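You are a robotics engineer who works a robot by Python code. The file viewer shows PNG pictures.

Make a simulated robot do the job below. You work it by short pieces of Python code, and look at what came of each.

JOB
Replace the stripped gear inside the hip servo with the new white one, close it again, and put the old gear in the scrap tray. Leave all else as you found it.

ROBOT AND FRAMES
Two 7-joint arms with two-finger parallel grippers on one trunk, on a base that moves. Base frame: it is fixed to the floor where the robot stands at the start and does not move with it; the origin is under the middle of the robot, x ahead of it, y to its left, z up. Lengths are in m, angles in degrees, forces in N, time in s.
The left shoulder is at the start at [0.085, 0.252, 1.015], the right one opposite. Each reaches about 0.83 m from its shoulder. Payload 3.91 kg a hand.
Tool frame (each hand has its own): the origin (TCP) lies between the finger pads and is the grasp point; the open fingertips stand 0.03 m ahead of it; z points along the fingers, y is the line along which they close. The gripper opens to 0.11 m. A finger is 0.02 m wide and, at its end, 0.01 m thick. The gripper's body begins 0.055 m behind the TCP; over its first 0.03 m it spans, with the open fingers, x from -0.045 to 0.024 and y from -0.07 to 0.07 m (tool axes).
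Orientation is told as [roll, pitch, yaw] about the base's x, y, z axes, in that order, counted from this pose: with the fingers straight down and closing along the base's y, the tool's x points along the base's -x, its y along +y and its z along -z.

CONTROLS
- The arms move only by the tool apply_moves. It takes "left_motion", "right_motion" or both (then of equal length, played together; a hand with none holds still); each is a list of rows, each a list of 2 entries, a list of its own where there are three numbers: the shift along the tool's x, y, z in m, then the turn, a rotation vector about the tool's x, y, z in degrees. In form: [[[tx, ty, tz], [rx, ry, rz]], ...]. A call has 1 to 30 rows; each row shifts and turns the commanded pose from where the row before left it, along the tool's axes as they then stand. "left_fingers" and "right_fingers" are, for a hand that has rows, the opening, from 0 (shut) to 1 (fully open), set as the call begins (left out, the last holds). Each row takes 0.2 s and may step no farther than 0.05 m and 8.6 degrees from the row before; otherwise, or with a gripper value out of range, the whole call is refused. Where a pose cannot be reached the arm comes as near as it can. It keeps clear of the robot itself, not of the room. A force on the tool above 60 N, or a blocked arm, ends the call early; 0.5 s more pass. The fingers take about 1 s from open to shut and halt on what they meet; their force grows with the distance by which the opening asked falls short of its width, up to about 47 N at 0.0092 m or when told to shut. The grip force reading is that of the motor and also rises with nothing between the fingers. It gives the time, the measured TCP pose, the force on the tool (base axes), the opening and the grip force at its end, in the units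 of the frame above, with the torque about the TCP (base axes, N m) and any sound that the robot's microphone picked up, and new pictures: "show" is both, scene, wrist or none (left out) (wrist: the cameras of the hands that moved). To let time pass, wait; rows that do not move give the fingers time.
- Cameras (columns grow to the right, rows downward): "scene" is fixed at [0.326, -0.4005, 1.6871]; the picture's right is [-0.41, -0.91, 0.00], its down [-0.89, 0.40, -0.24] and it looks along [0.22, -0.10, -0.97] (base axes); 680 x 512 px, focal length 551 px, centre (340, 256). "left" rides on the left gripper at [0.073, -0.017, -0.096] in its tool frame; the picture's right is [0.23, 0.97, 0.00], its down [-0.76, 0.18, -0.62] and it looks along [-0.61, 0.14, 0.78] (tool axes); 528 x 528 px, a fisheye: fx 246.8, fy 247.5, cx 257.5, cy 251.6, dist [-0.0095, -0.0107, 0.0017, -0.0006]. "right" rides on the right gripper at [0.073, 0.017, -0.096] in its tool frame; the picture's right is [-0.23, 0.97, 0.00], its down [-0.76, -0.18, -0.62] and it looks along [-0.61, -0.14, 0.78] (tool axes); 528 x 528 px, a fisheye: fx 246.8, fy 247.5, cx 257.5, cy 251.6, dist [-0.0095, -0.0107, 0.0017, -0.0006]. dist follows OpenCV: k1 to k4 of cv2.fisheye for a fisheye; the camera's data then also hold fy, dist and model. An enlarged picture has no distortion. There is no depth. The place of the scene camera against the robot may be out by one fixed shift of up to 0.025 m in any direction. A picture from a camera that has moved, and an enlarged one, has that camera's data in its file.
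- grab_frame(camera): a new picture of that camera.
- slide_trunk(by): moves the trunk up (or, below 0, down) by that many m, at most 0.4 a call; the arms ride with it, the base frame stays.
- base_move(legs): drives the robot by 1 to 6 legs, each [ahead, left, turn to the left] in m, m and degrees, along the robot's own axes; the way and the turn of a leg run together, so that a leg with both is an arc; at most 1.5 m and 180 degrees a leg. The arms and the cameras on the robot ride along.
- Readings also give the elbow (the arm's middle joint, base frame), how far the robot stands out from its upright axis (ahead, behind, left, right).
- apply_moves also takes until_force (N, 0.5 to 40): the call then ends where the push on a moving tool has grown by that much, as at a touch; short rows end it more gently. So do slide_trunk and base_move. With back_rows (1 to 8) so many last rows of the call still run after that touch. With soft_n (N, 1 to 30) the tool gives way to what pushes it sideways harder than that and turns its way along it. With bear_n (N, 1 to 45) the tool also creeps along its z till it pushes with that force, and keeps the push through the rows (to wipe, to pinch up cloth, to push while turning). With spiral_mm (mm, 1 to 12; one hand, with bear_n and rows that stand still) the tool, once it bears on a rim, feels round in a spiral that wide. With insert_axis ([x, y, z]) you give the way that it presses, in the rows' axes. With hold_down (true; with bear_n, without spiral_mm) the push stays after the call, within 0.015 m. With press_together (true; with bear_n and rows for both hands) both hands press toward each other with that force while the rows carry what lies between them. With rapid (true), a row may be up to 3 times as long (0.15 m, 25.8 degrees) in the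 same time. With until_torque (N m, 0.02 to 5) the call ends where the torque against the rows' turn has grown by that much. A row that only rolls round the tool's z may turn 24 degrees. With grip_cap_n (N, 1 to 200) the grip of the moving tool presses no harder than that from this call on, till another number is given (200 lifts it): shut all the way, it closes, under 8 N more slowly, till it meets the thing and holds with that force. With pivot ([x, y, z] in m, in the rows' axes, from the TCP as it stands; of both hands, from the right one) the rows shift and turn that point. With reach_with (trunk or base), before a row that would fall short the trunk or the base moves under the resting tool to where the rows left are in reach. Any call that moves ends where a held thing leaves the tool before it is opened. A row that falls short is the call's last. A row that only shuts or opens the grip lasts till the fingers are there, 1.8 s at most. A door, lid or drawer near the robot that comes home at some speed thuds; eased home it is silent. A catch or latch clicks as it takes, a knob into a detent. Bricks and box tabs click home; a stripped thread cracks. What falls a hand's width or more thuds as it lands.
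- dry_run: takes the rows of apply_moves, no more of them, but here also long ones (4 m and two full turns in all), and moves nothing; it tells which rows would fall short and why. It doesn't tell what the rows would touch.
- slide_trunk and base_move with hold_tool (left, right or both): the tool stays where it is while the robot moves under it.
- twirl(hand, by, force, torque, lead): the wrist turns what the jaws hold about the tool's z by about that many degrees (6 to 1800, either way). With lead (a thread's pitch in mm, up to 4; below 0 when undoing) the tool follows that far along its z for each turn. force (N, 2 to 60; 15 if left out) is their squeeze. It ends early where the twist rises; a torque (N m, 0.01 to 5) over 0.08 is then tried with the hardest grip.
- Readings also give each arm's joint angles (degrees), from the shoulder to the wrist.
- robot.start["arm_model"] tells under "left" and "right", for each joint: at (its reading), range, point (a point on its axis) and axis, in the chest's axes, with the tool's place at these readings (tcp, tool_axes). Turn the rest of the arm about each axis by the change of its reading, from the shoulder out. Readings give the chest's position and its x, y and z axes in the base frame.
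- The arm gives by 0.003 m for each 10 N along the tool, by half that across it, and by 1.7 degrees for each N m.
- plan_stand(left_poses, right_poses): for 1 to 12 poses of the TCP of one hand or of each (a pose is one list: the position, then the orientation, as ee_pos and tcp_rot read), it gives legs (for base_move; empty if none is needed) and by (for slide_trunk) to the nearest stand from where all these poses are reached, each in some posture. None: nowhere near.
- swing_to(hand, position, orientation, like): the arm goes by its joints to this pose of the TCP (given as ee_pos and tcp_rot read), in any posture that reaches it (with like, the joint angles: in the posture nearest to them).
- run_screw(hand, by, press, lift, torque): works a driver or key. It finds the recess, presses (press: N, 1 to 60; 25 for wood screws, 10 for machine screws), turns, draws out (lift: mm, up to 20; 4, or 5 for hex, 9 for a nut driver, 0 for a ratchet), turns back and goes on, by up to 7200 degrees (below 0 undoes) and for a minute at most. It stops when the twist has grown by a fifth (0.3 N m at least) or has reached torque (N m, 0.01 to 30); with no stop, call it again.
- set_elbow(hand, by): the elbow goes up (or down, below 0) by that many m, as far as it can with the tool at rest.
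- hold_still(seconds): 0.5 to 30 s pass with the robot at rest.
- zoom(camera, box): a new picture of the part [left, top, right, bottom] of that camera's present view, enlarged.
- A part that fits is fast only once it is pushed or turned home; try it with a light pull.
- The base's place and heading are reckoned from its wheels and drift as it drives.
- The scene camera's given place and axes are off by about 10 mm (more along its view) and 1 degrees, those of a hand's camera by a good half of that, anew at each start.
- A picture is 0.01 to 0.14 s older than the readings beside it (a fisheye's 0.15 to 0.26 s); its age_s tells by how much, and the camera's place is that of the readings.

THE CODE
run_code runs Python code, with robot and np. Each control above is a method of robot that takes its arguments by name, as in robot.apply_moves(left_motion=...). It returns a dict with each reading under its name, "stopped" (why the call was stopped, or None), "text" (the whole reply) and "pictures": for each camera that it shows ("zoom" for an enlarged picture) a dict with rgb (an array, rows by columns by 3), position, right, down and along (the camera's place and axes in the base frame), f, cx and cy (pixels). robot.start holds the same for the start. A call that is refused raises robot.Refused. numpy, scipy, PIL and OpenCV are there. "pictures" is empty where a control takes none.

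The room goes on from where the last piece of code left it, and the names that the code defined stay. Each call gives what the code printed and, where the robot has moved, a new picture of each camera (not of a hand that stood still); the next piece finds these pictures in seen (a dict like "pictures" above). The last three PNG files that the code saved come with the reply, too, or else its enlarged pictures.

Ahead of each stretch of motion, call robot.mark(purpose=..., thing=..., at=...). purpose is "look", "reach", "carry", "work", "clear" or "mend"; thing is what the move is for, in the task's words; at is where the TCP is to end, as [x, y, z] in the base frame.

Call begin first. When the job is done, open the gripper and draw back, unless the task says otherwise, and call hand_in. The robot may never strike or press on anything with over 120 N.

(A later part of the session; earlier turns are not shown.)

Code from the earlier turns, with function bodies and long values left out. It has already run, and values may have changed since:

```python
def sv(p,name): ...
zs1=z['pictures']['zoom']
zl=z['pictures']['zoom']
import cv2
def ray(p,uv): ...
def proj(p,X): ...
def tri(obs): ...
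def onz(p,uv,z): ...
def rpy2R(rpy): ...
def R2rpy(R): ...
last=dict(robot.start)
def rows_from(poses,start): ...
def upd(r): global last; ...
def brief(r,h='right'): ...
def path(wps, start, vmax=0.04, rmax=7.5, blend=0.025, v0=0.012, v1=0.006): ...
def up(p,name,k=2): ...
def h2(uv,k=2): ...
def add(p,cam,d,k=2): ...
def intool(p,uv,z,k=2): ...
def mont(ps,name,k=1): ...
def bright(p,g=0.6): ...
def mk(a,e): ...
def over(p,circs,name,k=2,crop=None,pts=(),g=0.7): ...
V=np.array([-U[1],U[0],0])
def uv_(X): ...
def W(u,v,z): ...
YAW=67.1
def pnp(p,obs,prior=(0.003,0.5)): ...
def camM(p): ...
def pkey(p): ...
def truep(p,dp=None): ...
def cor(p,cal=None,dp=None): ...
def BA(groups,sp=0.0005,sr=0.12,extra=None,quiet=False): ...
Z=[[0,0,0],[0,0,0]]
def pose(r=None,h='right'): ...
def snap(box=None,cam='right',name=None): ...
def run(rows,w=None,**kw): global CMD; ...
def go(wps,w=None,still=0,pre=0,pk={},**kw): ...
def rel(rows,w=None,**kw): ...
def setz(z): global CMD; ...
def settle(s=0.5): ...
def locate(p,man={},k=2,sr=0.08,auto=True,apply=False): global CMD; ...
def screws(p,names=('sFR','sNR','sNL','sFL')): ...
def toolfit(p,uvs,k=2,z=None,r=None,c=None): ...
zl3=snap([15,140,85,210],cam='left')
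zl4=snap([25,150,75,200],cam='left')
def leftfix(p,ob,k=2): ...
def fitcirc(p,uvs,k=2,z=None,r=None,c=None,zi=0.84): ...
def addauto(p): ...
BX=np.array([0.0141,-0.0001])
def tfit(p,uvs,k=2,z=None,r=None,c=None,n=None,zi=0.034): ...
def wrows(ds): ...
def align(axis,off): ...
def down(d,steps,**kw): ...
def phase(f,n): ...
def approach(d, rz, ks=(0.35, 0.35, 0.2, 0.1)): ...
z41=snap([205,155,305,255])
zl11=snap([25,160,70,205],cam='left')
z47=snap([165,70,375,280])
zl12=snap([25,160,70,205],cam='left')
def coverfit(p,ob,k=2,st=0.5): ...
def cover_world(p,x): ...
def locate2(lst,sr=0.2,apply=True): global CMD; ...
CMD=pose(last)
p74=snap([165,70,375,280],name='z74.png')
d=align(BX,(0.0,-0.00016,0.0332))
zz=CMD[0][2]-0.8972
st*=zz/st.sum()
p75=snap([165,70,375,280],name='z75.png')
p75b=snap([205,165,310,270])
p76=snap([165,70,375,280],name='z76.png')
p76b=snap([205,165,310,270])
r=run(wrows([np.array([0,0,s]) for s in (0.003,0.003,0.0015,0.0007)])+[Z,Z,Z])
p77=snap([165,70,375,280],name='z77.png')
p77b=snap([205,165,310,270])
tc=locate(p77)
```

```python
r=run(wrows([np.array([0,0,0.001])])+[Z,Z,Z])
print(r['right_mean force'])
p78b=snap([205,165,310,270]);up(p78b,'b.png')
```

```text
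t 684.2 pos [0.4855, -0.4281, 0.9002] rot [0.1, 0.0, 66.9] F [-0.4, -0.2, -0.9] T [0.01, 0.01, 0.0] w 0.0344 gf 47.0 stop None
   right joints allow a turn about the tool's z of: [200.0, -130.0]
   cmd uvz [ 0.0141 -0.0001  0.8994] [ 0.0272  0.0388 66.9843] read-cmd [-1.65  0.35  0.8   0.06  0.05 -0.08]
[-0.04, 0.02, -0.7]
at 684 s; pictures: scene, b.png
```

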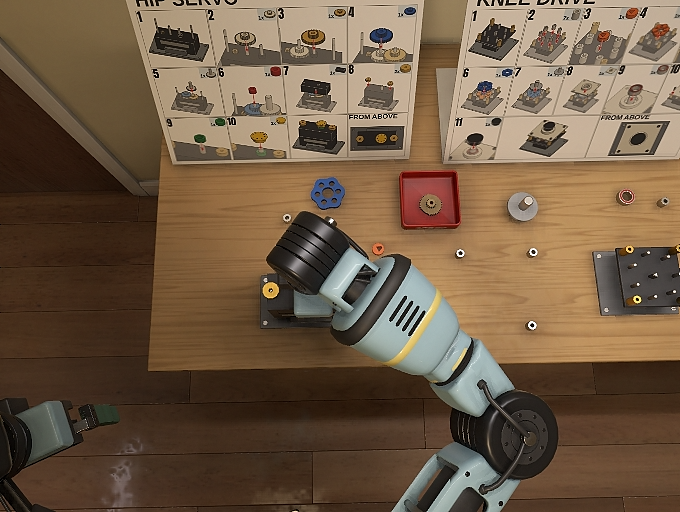

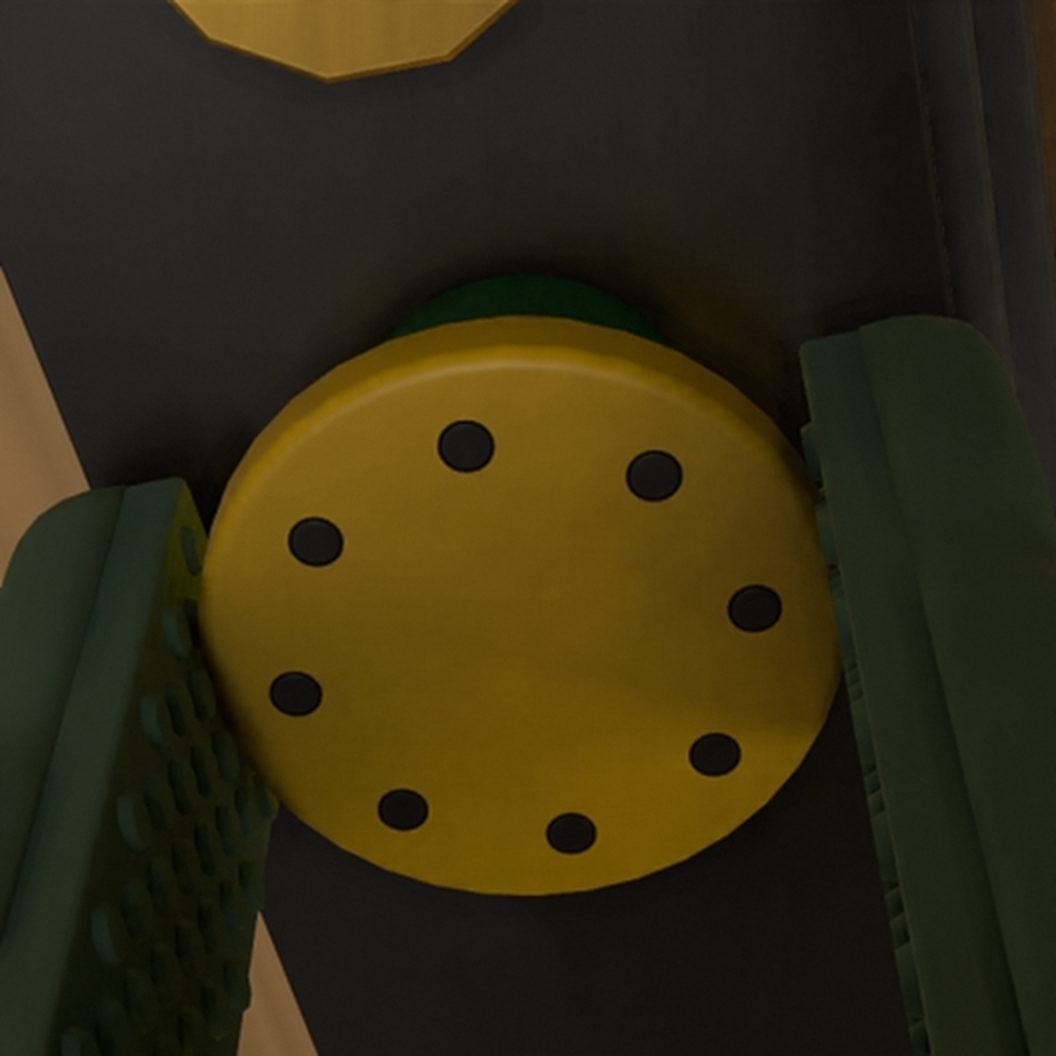

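```python
z0=last['right_ee_pos'][2];zc0=CMD[0][2]
r=run(wrows([np.array([0,0,0.0005])]*6)+[Z,Z],until_force=2.5)
if r['stopped']: setz(zc0+r['right_ee_pos'][2]-z0)
r=settle();print(r['right_mean force'])
p79=snap([165,70,375,280],name='z79.png')
p79b=snap([205,165,310,270]);up(p79b,'b.png')
tc=locate(p79);print(uv_(tc[0]))
pl=snap([15,160,45,190],cam='left',name='c.png')
```

```text
t 686.0 pos [0.4856, -0.4288, 0.9029] rot [0.1, 0.0, 66.9] F [0.6, -0.2, -1.2] T [0.04, 0.0, -0.01] w 0.0344 gf 46.8 stop None
   right joints allow a turn about the tool's z of: [200.0, -130.0]
   cmd uvz [ 0.0141 -0.0001  0.9024] [ 0.0272  0.0388 66.9843] read-cmd [-1.55 -0.35  0.5   0.06  0.05 -0.08]
F [0.7, 1.0, -0.6] T [0.0, 0.03, 0.01] [0.4855, -0.4287, 0.9028] w 0.0344
[-0.29, -0.1, -0.72]
locate ['sFR', 'sNR'] d uvz mm [0.6  0.18 0.03] deg [-0.    0.   -0.01] rms px 0.06
[0.0147 0.     0.9024]
at 687 s; pictures: scene, z79.png, b.png, c.png
```

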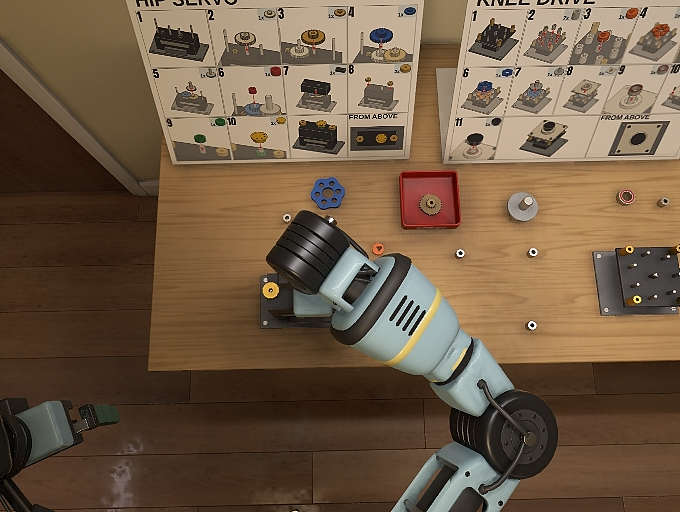

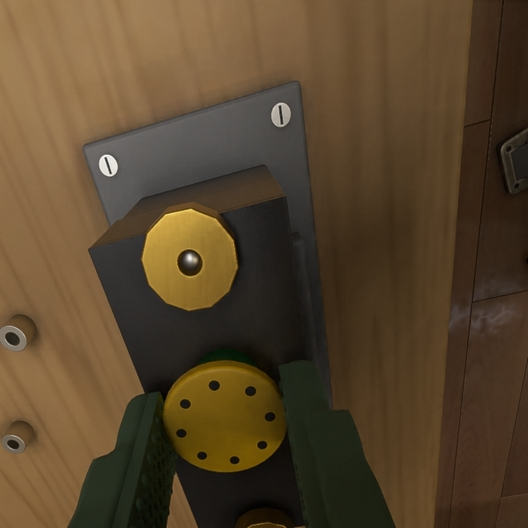

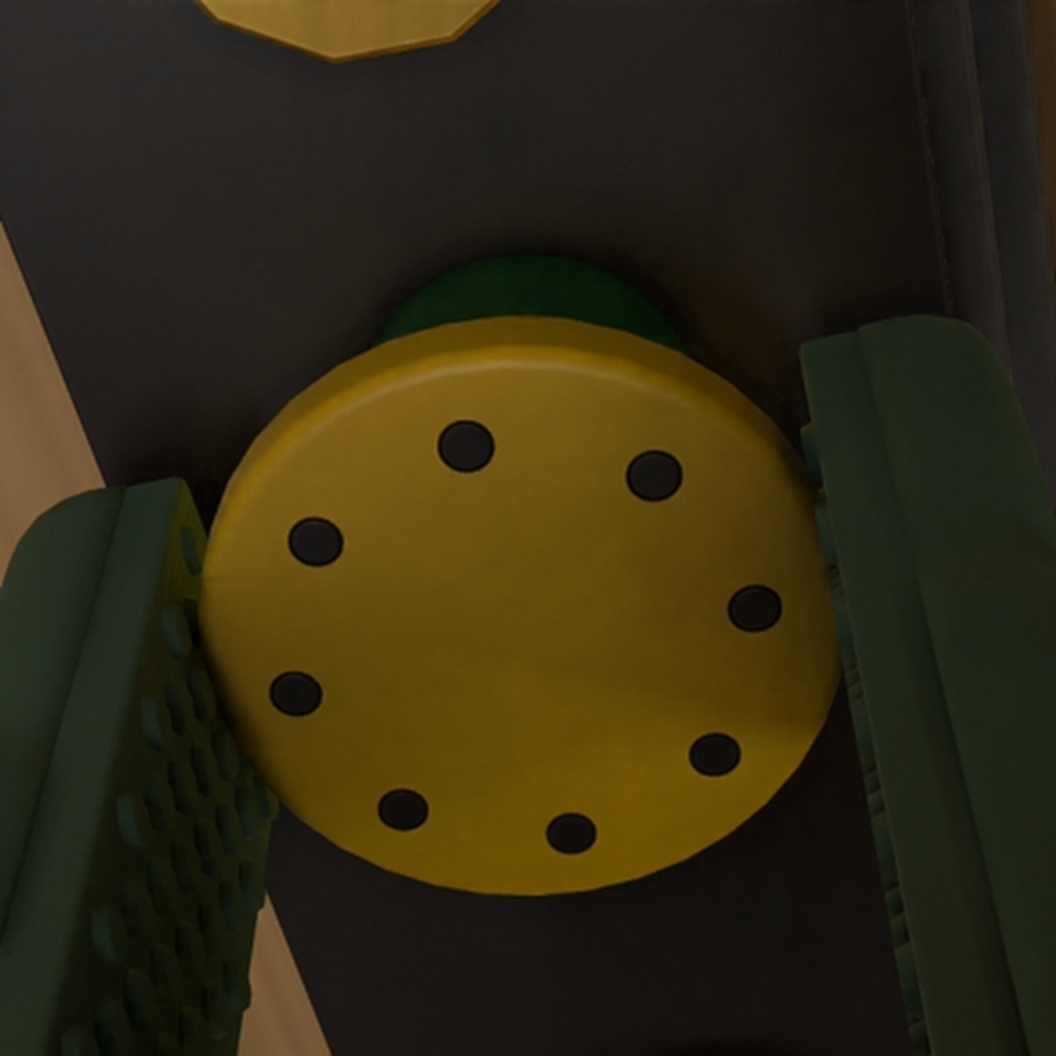

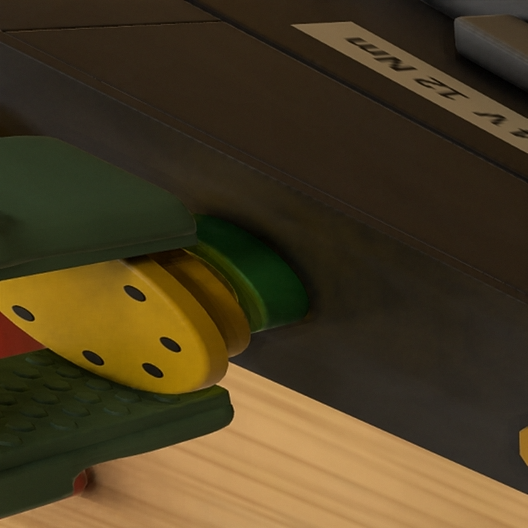

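```python
r=upd(robot.hold_still(seconds=3));print(r['right_mean force'],r['left_mean force'])
import os,glob
print(os.getcwd(),sorted(glob.glob('*.png'),key=os.path.getmtime)[:400])
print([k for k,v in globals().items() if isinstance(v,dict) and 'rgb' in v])
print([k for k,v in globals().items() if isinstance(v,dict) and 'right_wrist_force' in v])
```

```text
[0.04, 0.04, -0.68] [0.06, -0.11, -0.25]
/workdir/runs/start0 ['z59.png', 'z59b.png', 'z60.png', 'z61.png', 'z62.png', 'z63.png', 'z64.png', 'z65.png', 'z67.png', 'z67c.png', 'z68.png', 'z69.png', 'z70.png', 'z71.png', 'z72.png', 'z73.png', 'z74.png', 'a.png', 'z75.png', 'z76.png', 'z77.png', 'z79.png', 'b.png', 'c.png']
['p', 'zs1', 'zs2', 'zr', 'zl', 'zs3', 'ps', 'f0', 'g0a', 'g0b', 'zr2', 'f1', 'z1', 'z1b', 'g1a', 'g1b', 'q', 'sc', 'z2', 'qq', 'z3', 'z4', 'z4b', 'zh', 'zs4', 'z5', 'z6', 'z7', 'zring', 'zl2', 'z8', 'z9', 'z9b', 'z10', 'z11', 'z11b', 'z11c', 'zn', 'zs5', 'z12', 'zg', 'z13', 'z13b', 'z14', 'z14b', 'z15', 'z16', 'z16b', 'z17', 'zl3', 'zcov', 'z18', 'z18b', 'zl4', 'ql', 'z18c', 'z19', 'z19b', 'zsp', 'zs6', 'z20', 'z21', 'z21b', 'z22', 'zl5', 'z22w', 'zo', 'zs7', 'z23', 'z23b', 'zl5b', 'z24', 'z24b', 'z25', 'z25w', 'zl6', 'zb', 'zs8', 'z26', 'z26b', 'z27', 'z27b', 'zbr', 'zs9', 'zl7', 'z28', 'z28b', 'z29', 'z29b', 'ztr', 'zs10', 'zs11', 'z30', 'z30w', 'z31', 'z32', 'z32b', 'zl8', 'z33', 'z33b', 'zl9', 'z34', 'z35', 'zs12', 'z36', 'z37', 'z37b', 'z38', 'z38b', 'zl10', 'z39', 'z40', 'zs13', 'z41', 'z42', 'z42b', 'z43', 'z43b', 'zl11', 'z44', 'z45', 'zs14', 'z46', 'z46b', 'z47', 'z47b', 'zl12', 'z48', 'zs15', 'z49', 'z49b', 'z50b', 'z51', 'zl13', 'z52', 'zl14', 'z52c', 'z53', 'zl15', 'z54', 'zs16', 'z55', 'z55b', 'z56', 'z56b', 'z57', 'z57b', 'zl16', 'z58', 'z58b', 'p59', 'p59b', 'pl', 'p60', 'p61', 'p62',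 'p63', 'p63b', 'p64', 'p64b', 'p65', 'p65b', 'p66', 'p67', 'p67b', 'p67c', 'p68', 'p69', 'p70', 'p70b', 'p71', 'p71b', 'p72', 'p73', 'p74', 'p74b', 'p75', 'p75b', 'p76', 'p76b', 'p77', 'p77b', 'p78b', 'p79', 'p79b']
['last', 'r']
at 690 s; pictures: scene
```

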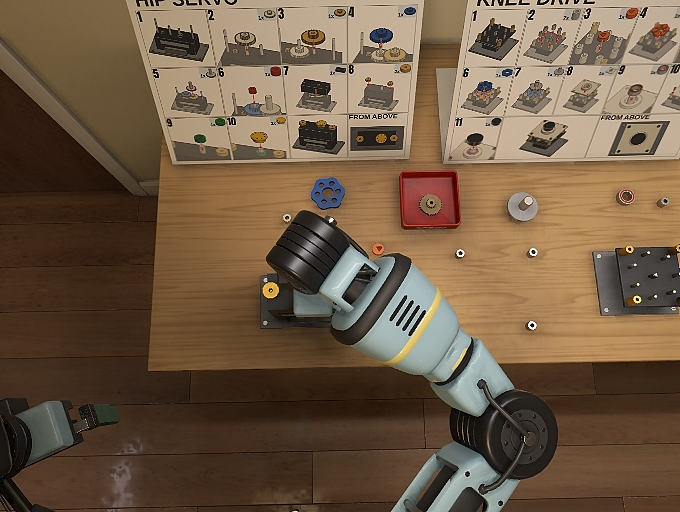

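```python
sv(np.hstack([bright(zl11,0.7),bright(zl12,0.7)]),'a.png')
sv(np.hstack([bright(z41,0.7),bright(z47,0.7)]),'b.png')
sv(np.hstack([bright(zl3,0.7),bright(zl4,0.7)]),'c.png')
```

```text
at 690 s; pictures: a.png, b.png, c.png
```

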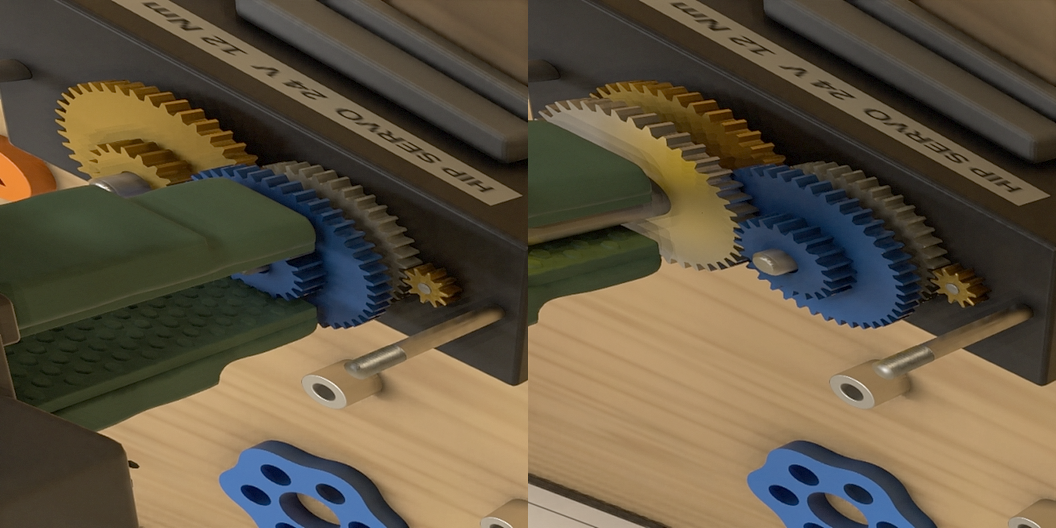

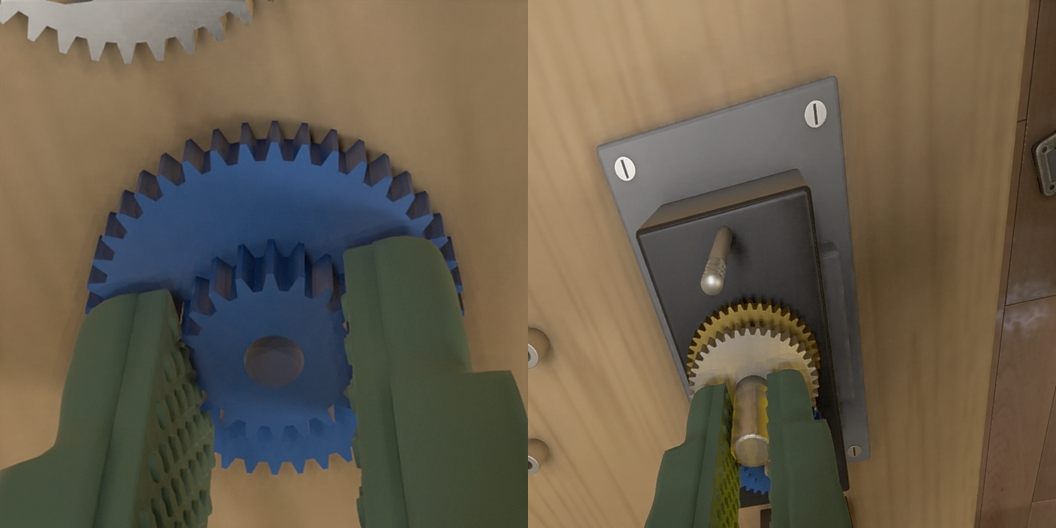

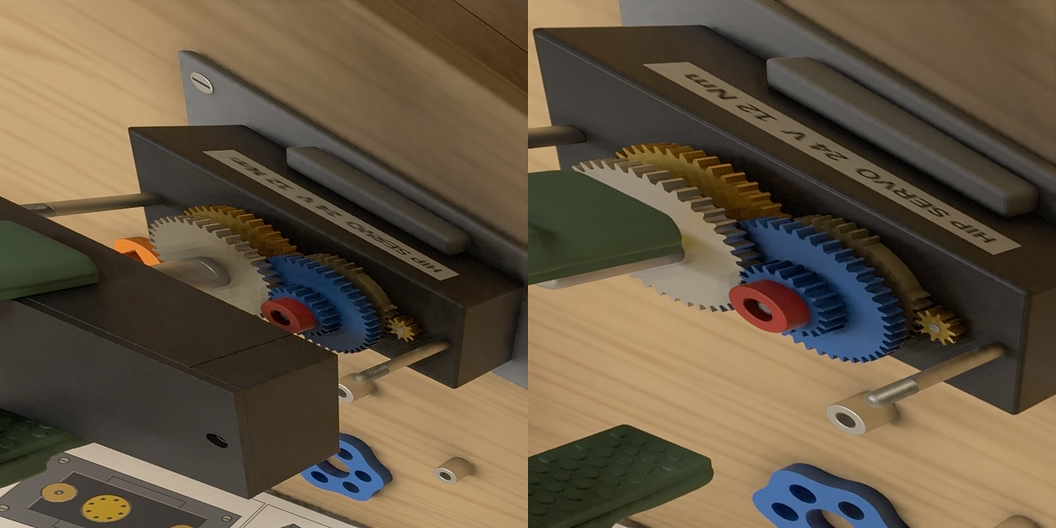

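```python
robot.mark(purpose='work',thing='yellow horn of the hip servo',at=[float(x) for x in W(BX[0],BX[1],0.898)])
r=down(np.zeros(3),[0.001,0.001,0.001,0.001,0.0005,0.0005,0.0005],until_force=4)
print(r['right_mean force'] if 'right_mean force' in r else '')
settle()
p80=snap([165,70,375,280],name='z80.png')
p80b=snap([205,165,310,270]);up(p80b,'b.png')
tc=locate(p80);print(uv_(tc[0]))
```

```text
t 691.1 pos [0.4862, -0.4283, 0.8989] rot [0.1, 0.0, 66.9] F [0.7, -0.3, -0.9] T [0.02, 0.04, 0.02] w 0.0344 gf 46.6 stop None
   right joints allow a turn about the tool's z of: [200.0, -130.0]
   cmd uvz [ 0.0141 -0.0001  0.8969] [ 0.0272  0.0388 66.9843] read-cmd [-0.95  0.15  2.    0.06  0.05 -0.08]

F [0.3, 0.9, -0.4] T [0.02, -0.01, 0.01] [0.4862, -0.4282, 0.8988] w 0.0344
locate ['sFR', 'sNR'] d uvz mm [0.61 0.31 0.99] deg [-0.    0.   -0.01] rms px 0.08
[0.0147 0.0002 0.8979]
at 692 s; pictures: scene, right, z80.png, b.png
```

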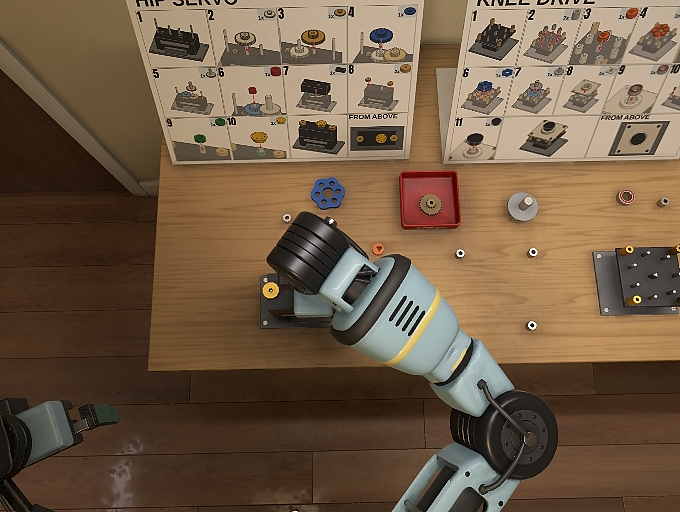

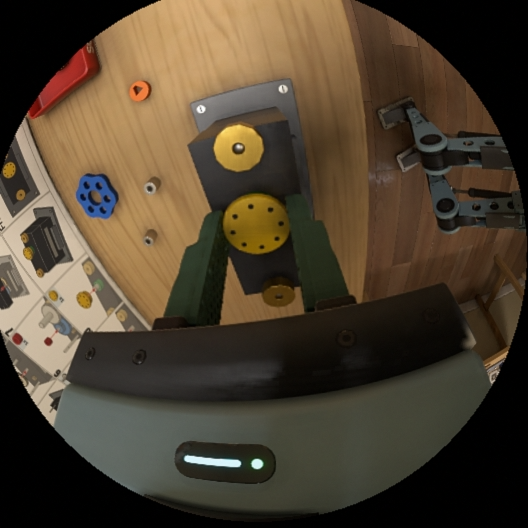

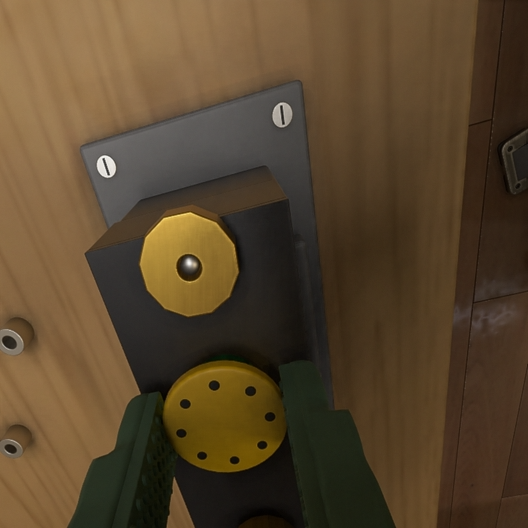

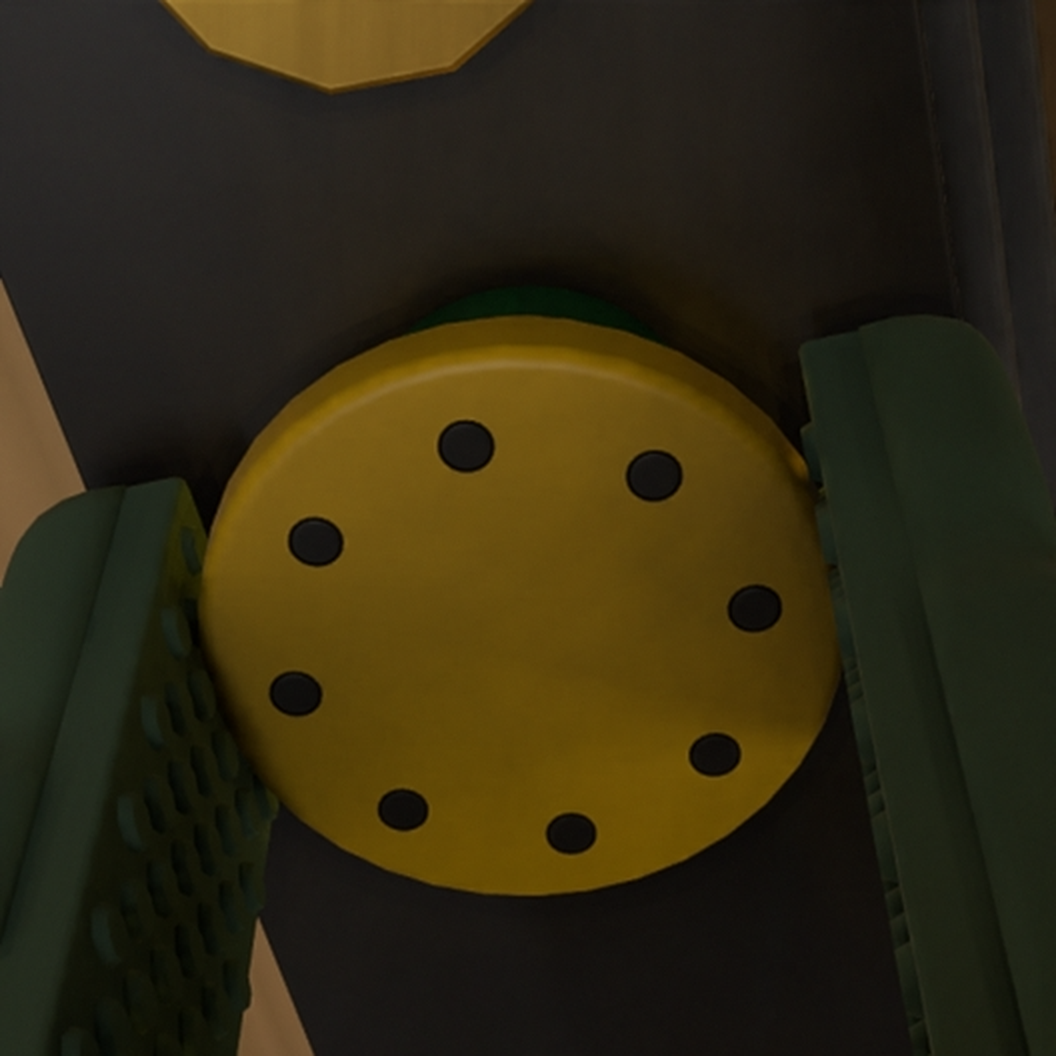

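```python
r=run(wrows([np.array([0,0,-0.0015])]*4)+[Z,Z],until_force=18)
print(r['right_mean force'] if 'right_mean force' in r else '')
p81b=snap([205,165,310,270]);up(p81b,'b.png')
```

```text
t 693.0 pos [0.4859, -0.428, 0.8988] rot [-0.3, 0.0, 66.9] F [-0.7, -0.7, 10.6] T [-0.06, 0.02, -0.03] w 0.0344 gf 47.2 stop None
   right joints allow a turn about the tool's z of: [200.0, -130.0]
   cmd uvz [ 0.0141 -0.0001  0.8909] [ 0.0272  0.0388 66.9843] read-cmd [-1.25  0.45  7.9  -0.09 -0.32 -0.08]
[-0.3, -0.8, 12.26]
at 693 s; pictures: scene, b.png
```

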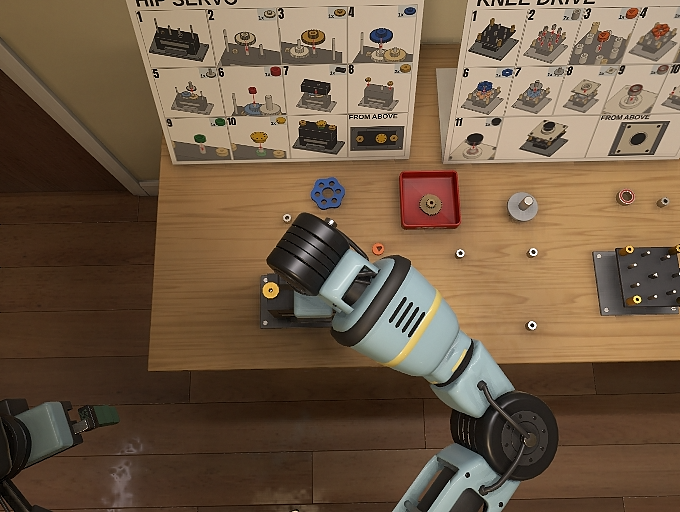

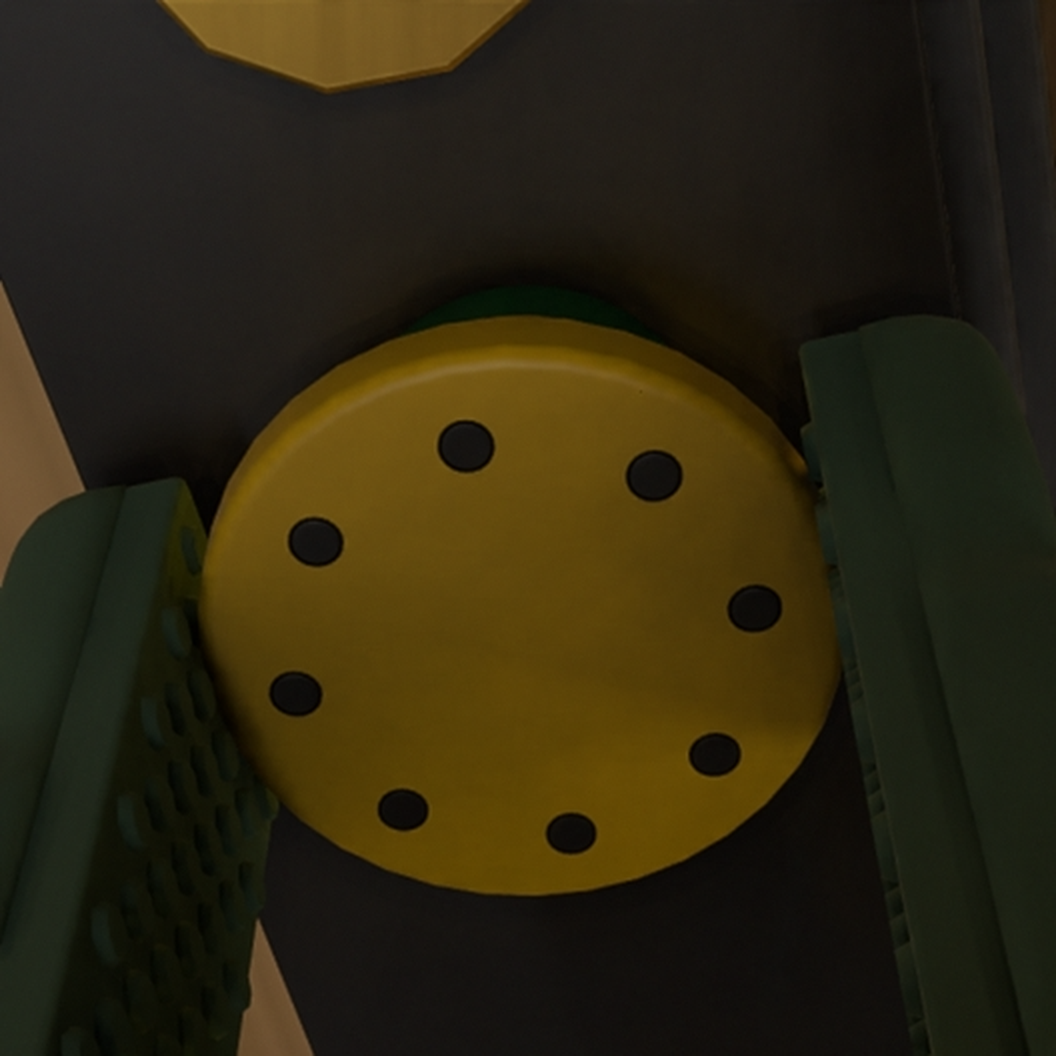

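```python
fin=W(0.11,-0.14,0.975)
robot.mark(purpose='clear',thing='yellow horn of the hip servo',at=[float(x) for x in fin])
r=run(wrows([np.array([0,0,0.003])]*2))
r=rel([Z],w=0.052,grip_cap_n=200)
c=uv_(CMD[0])
r=go([(W(c[0],c[1],0.955),YAW),(fin,YAW)],w=0.11,still=3,pk=dict(blend=0.025))
r=upd(robot.hold_still(seconds=2));print(r['right_mean force'])
ps=snap([250,250,375,344],cam='scene')
sv(np.hstack([zs1['rgb'],ps['rgb']]),'a.png')
fs=snap(None,cam='scene')
sv(np.hstack([robot.start['pictures']['scene']['rgb'],fs['rgb']]),'b.png')
pl=snap([15,140,85,210],cam='left',name='c.png')
```

```text
t 693.8 pos [0.4861, -0.4281, 0.8988] rot [-0.1, 0.1, 67.0] F [-0.2, 0.2, 0.2] T [0.02, -0.02, 0.01] w 0.0344 gf 46.7 stop None
   right joints allow a turn about the tool's z of: [200.0, -130.0]
   cmd uvz [ 0.0141 -0.0001  0.8969] [ 0.0272  0.0388 66.9843] read-cmd [-1.05  0.35  1.9  -0.11 -0.09  0.02]
t 694.4 pos [0.4861, -0.4281, 0.8988] rot [-0.1, 0.1, 67.0] F [-0.2, 0.8, -0.5] T [0.0, -0.01, 0.03] w 0.0523 gf 0.1 stop None
   right joints allow a turn about the tool's z of: [200.0, -130.0]
   cmd uvz [ 0.0141 -0.0001  0.8969] [ 0.0272  0.0388 66.9843] read-cmd [-1.05  0.35  1.9  -0.11 -0.09  0.02]
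t 696.7 pos [0.3201, -0.462, 0.9763] rot [-0.2, 0.0, 67.1] F [0.6, 0.5, 0.7] T [-0.01, 0.02, -0.02] w 0.11 gf 0.1 stop None
   right joints allow a turn about the tool's z of: [210.0, -130.0]
   cmd uvz [ 0.11  -0.14   0.975] [ 0.   0.  67.1] read-cmd [-0.89  0.39  1.3  -0.08 -0.18 -0.  ]
[0.07, 0.06, 0.06]
at 699 s; pictures: scene, right, a.png, b.png, c.png
```

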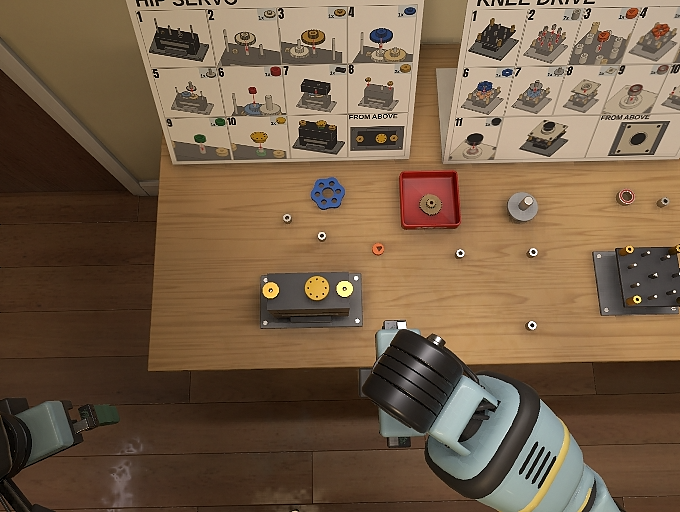

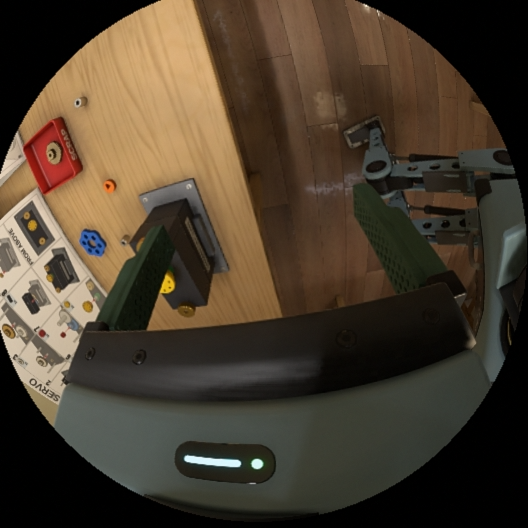

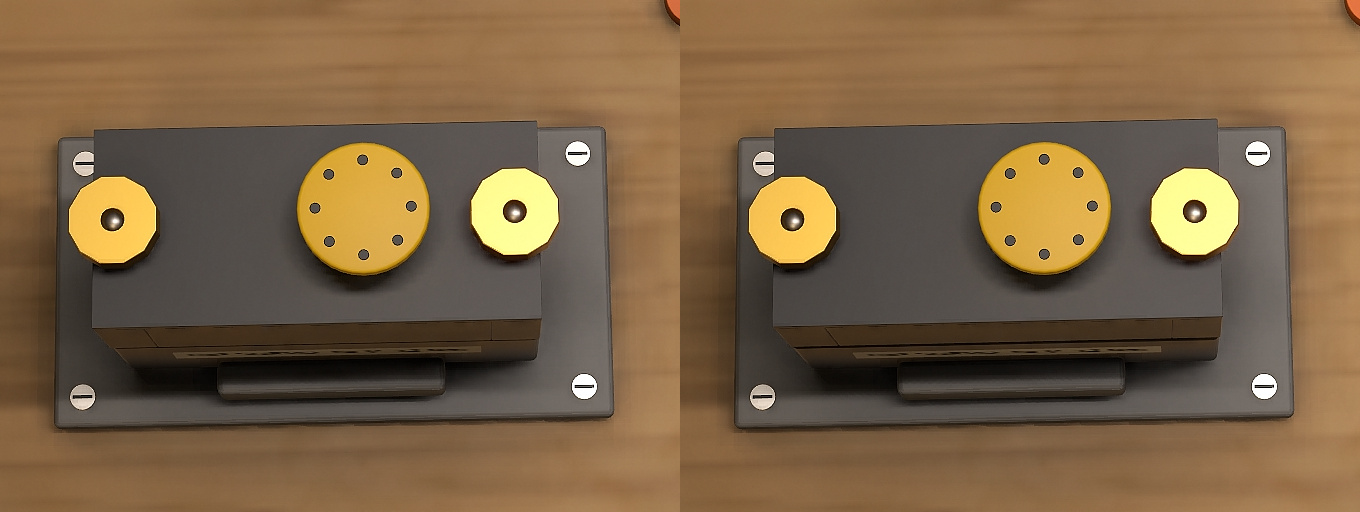

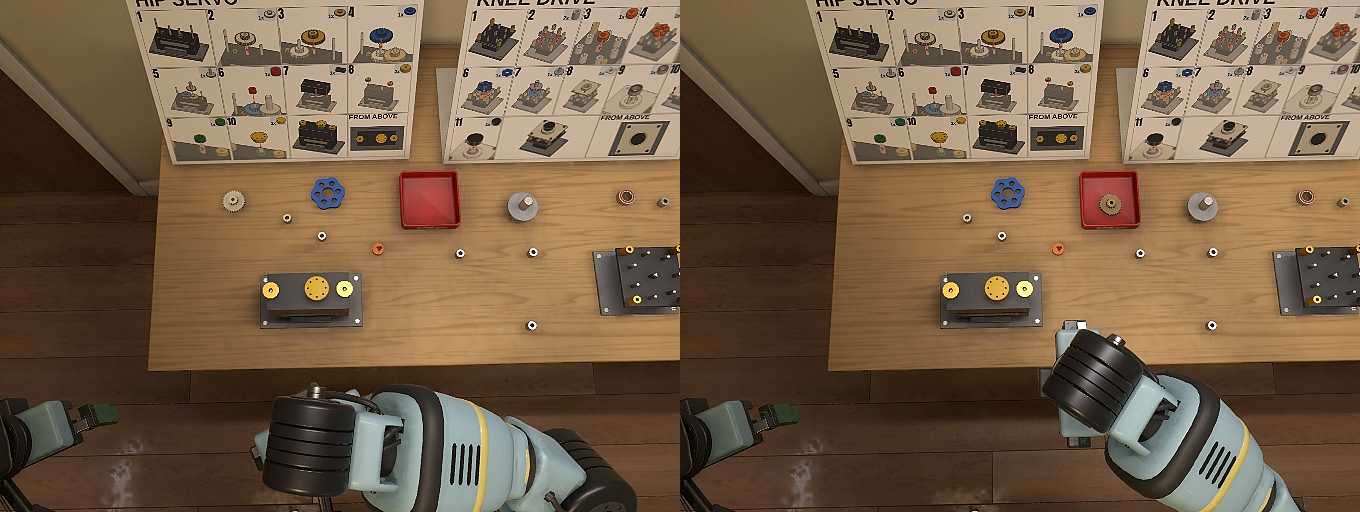

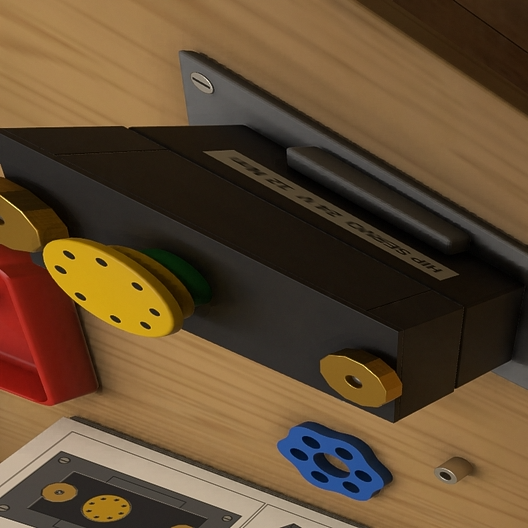

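```python
def same(p0,p1):
    K=lambda p:np.array([[p['f'],0,p['cx']],[0,p['f'],p['cy']],[0,0,1.]])
    Rm=lambda p:np.array([p['right'],p['down'],p['along']],float)
    Hm=K(p1)@Rm(p1)@Rm(p0).T@np.linalg.inv(K(p0))
    return cv2.warpPerspective(p0['rgb'],Hm,p1['rgb'].shape[1::-1],flags=cv2.INTER_CUBIC)
sv(np.hstack([bright(dict(rgb=same(zl,pl)),0.7),bright(pl,0.7)]),'a.png')
pt=snap([385,160,475,235],cam='scene',name='b.png')
```

```text
at 699 s; pictures: a.png, b.png
```

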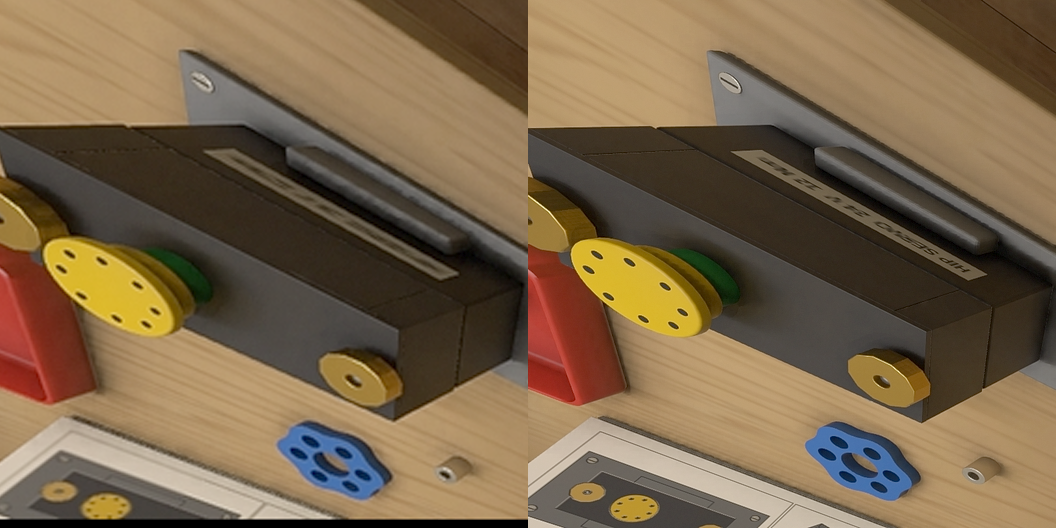

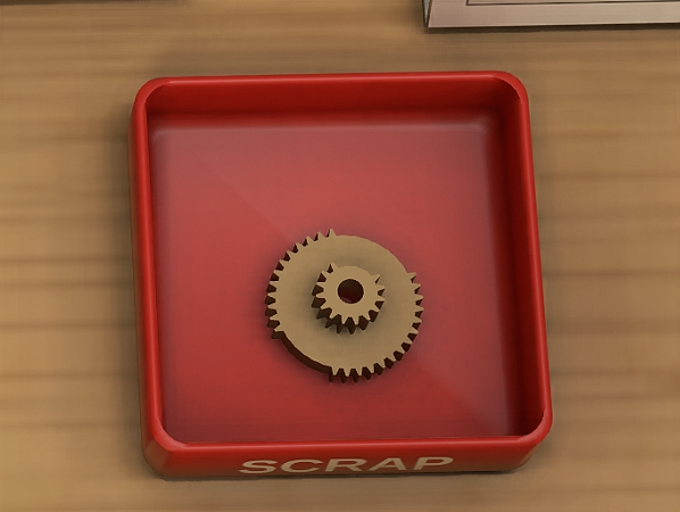

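Request:
hand_in()

```text
Handed in.
```

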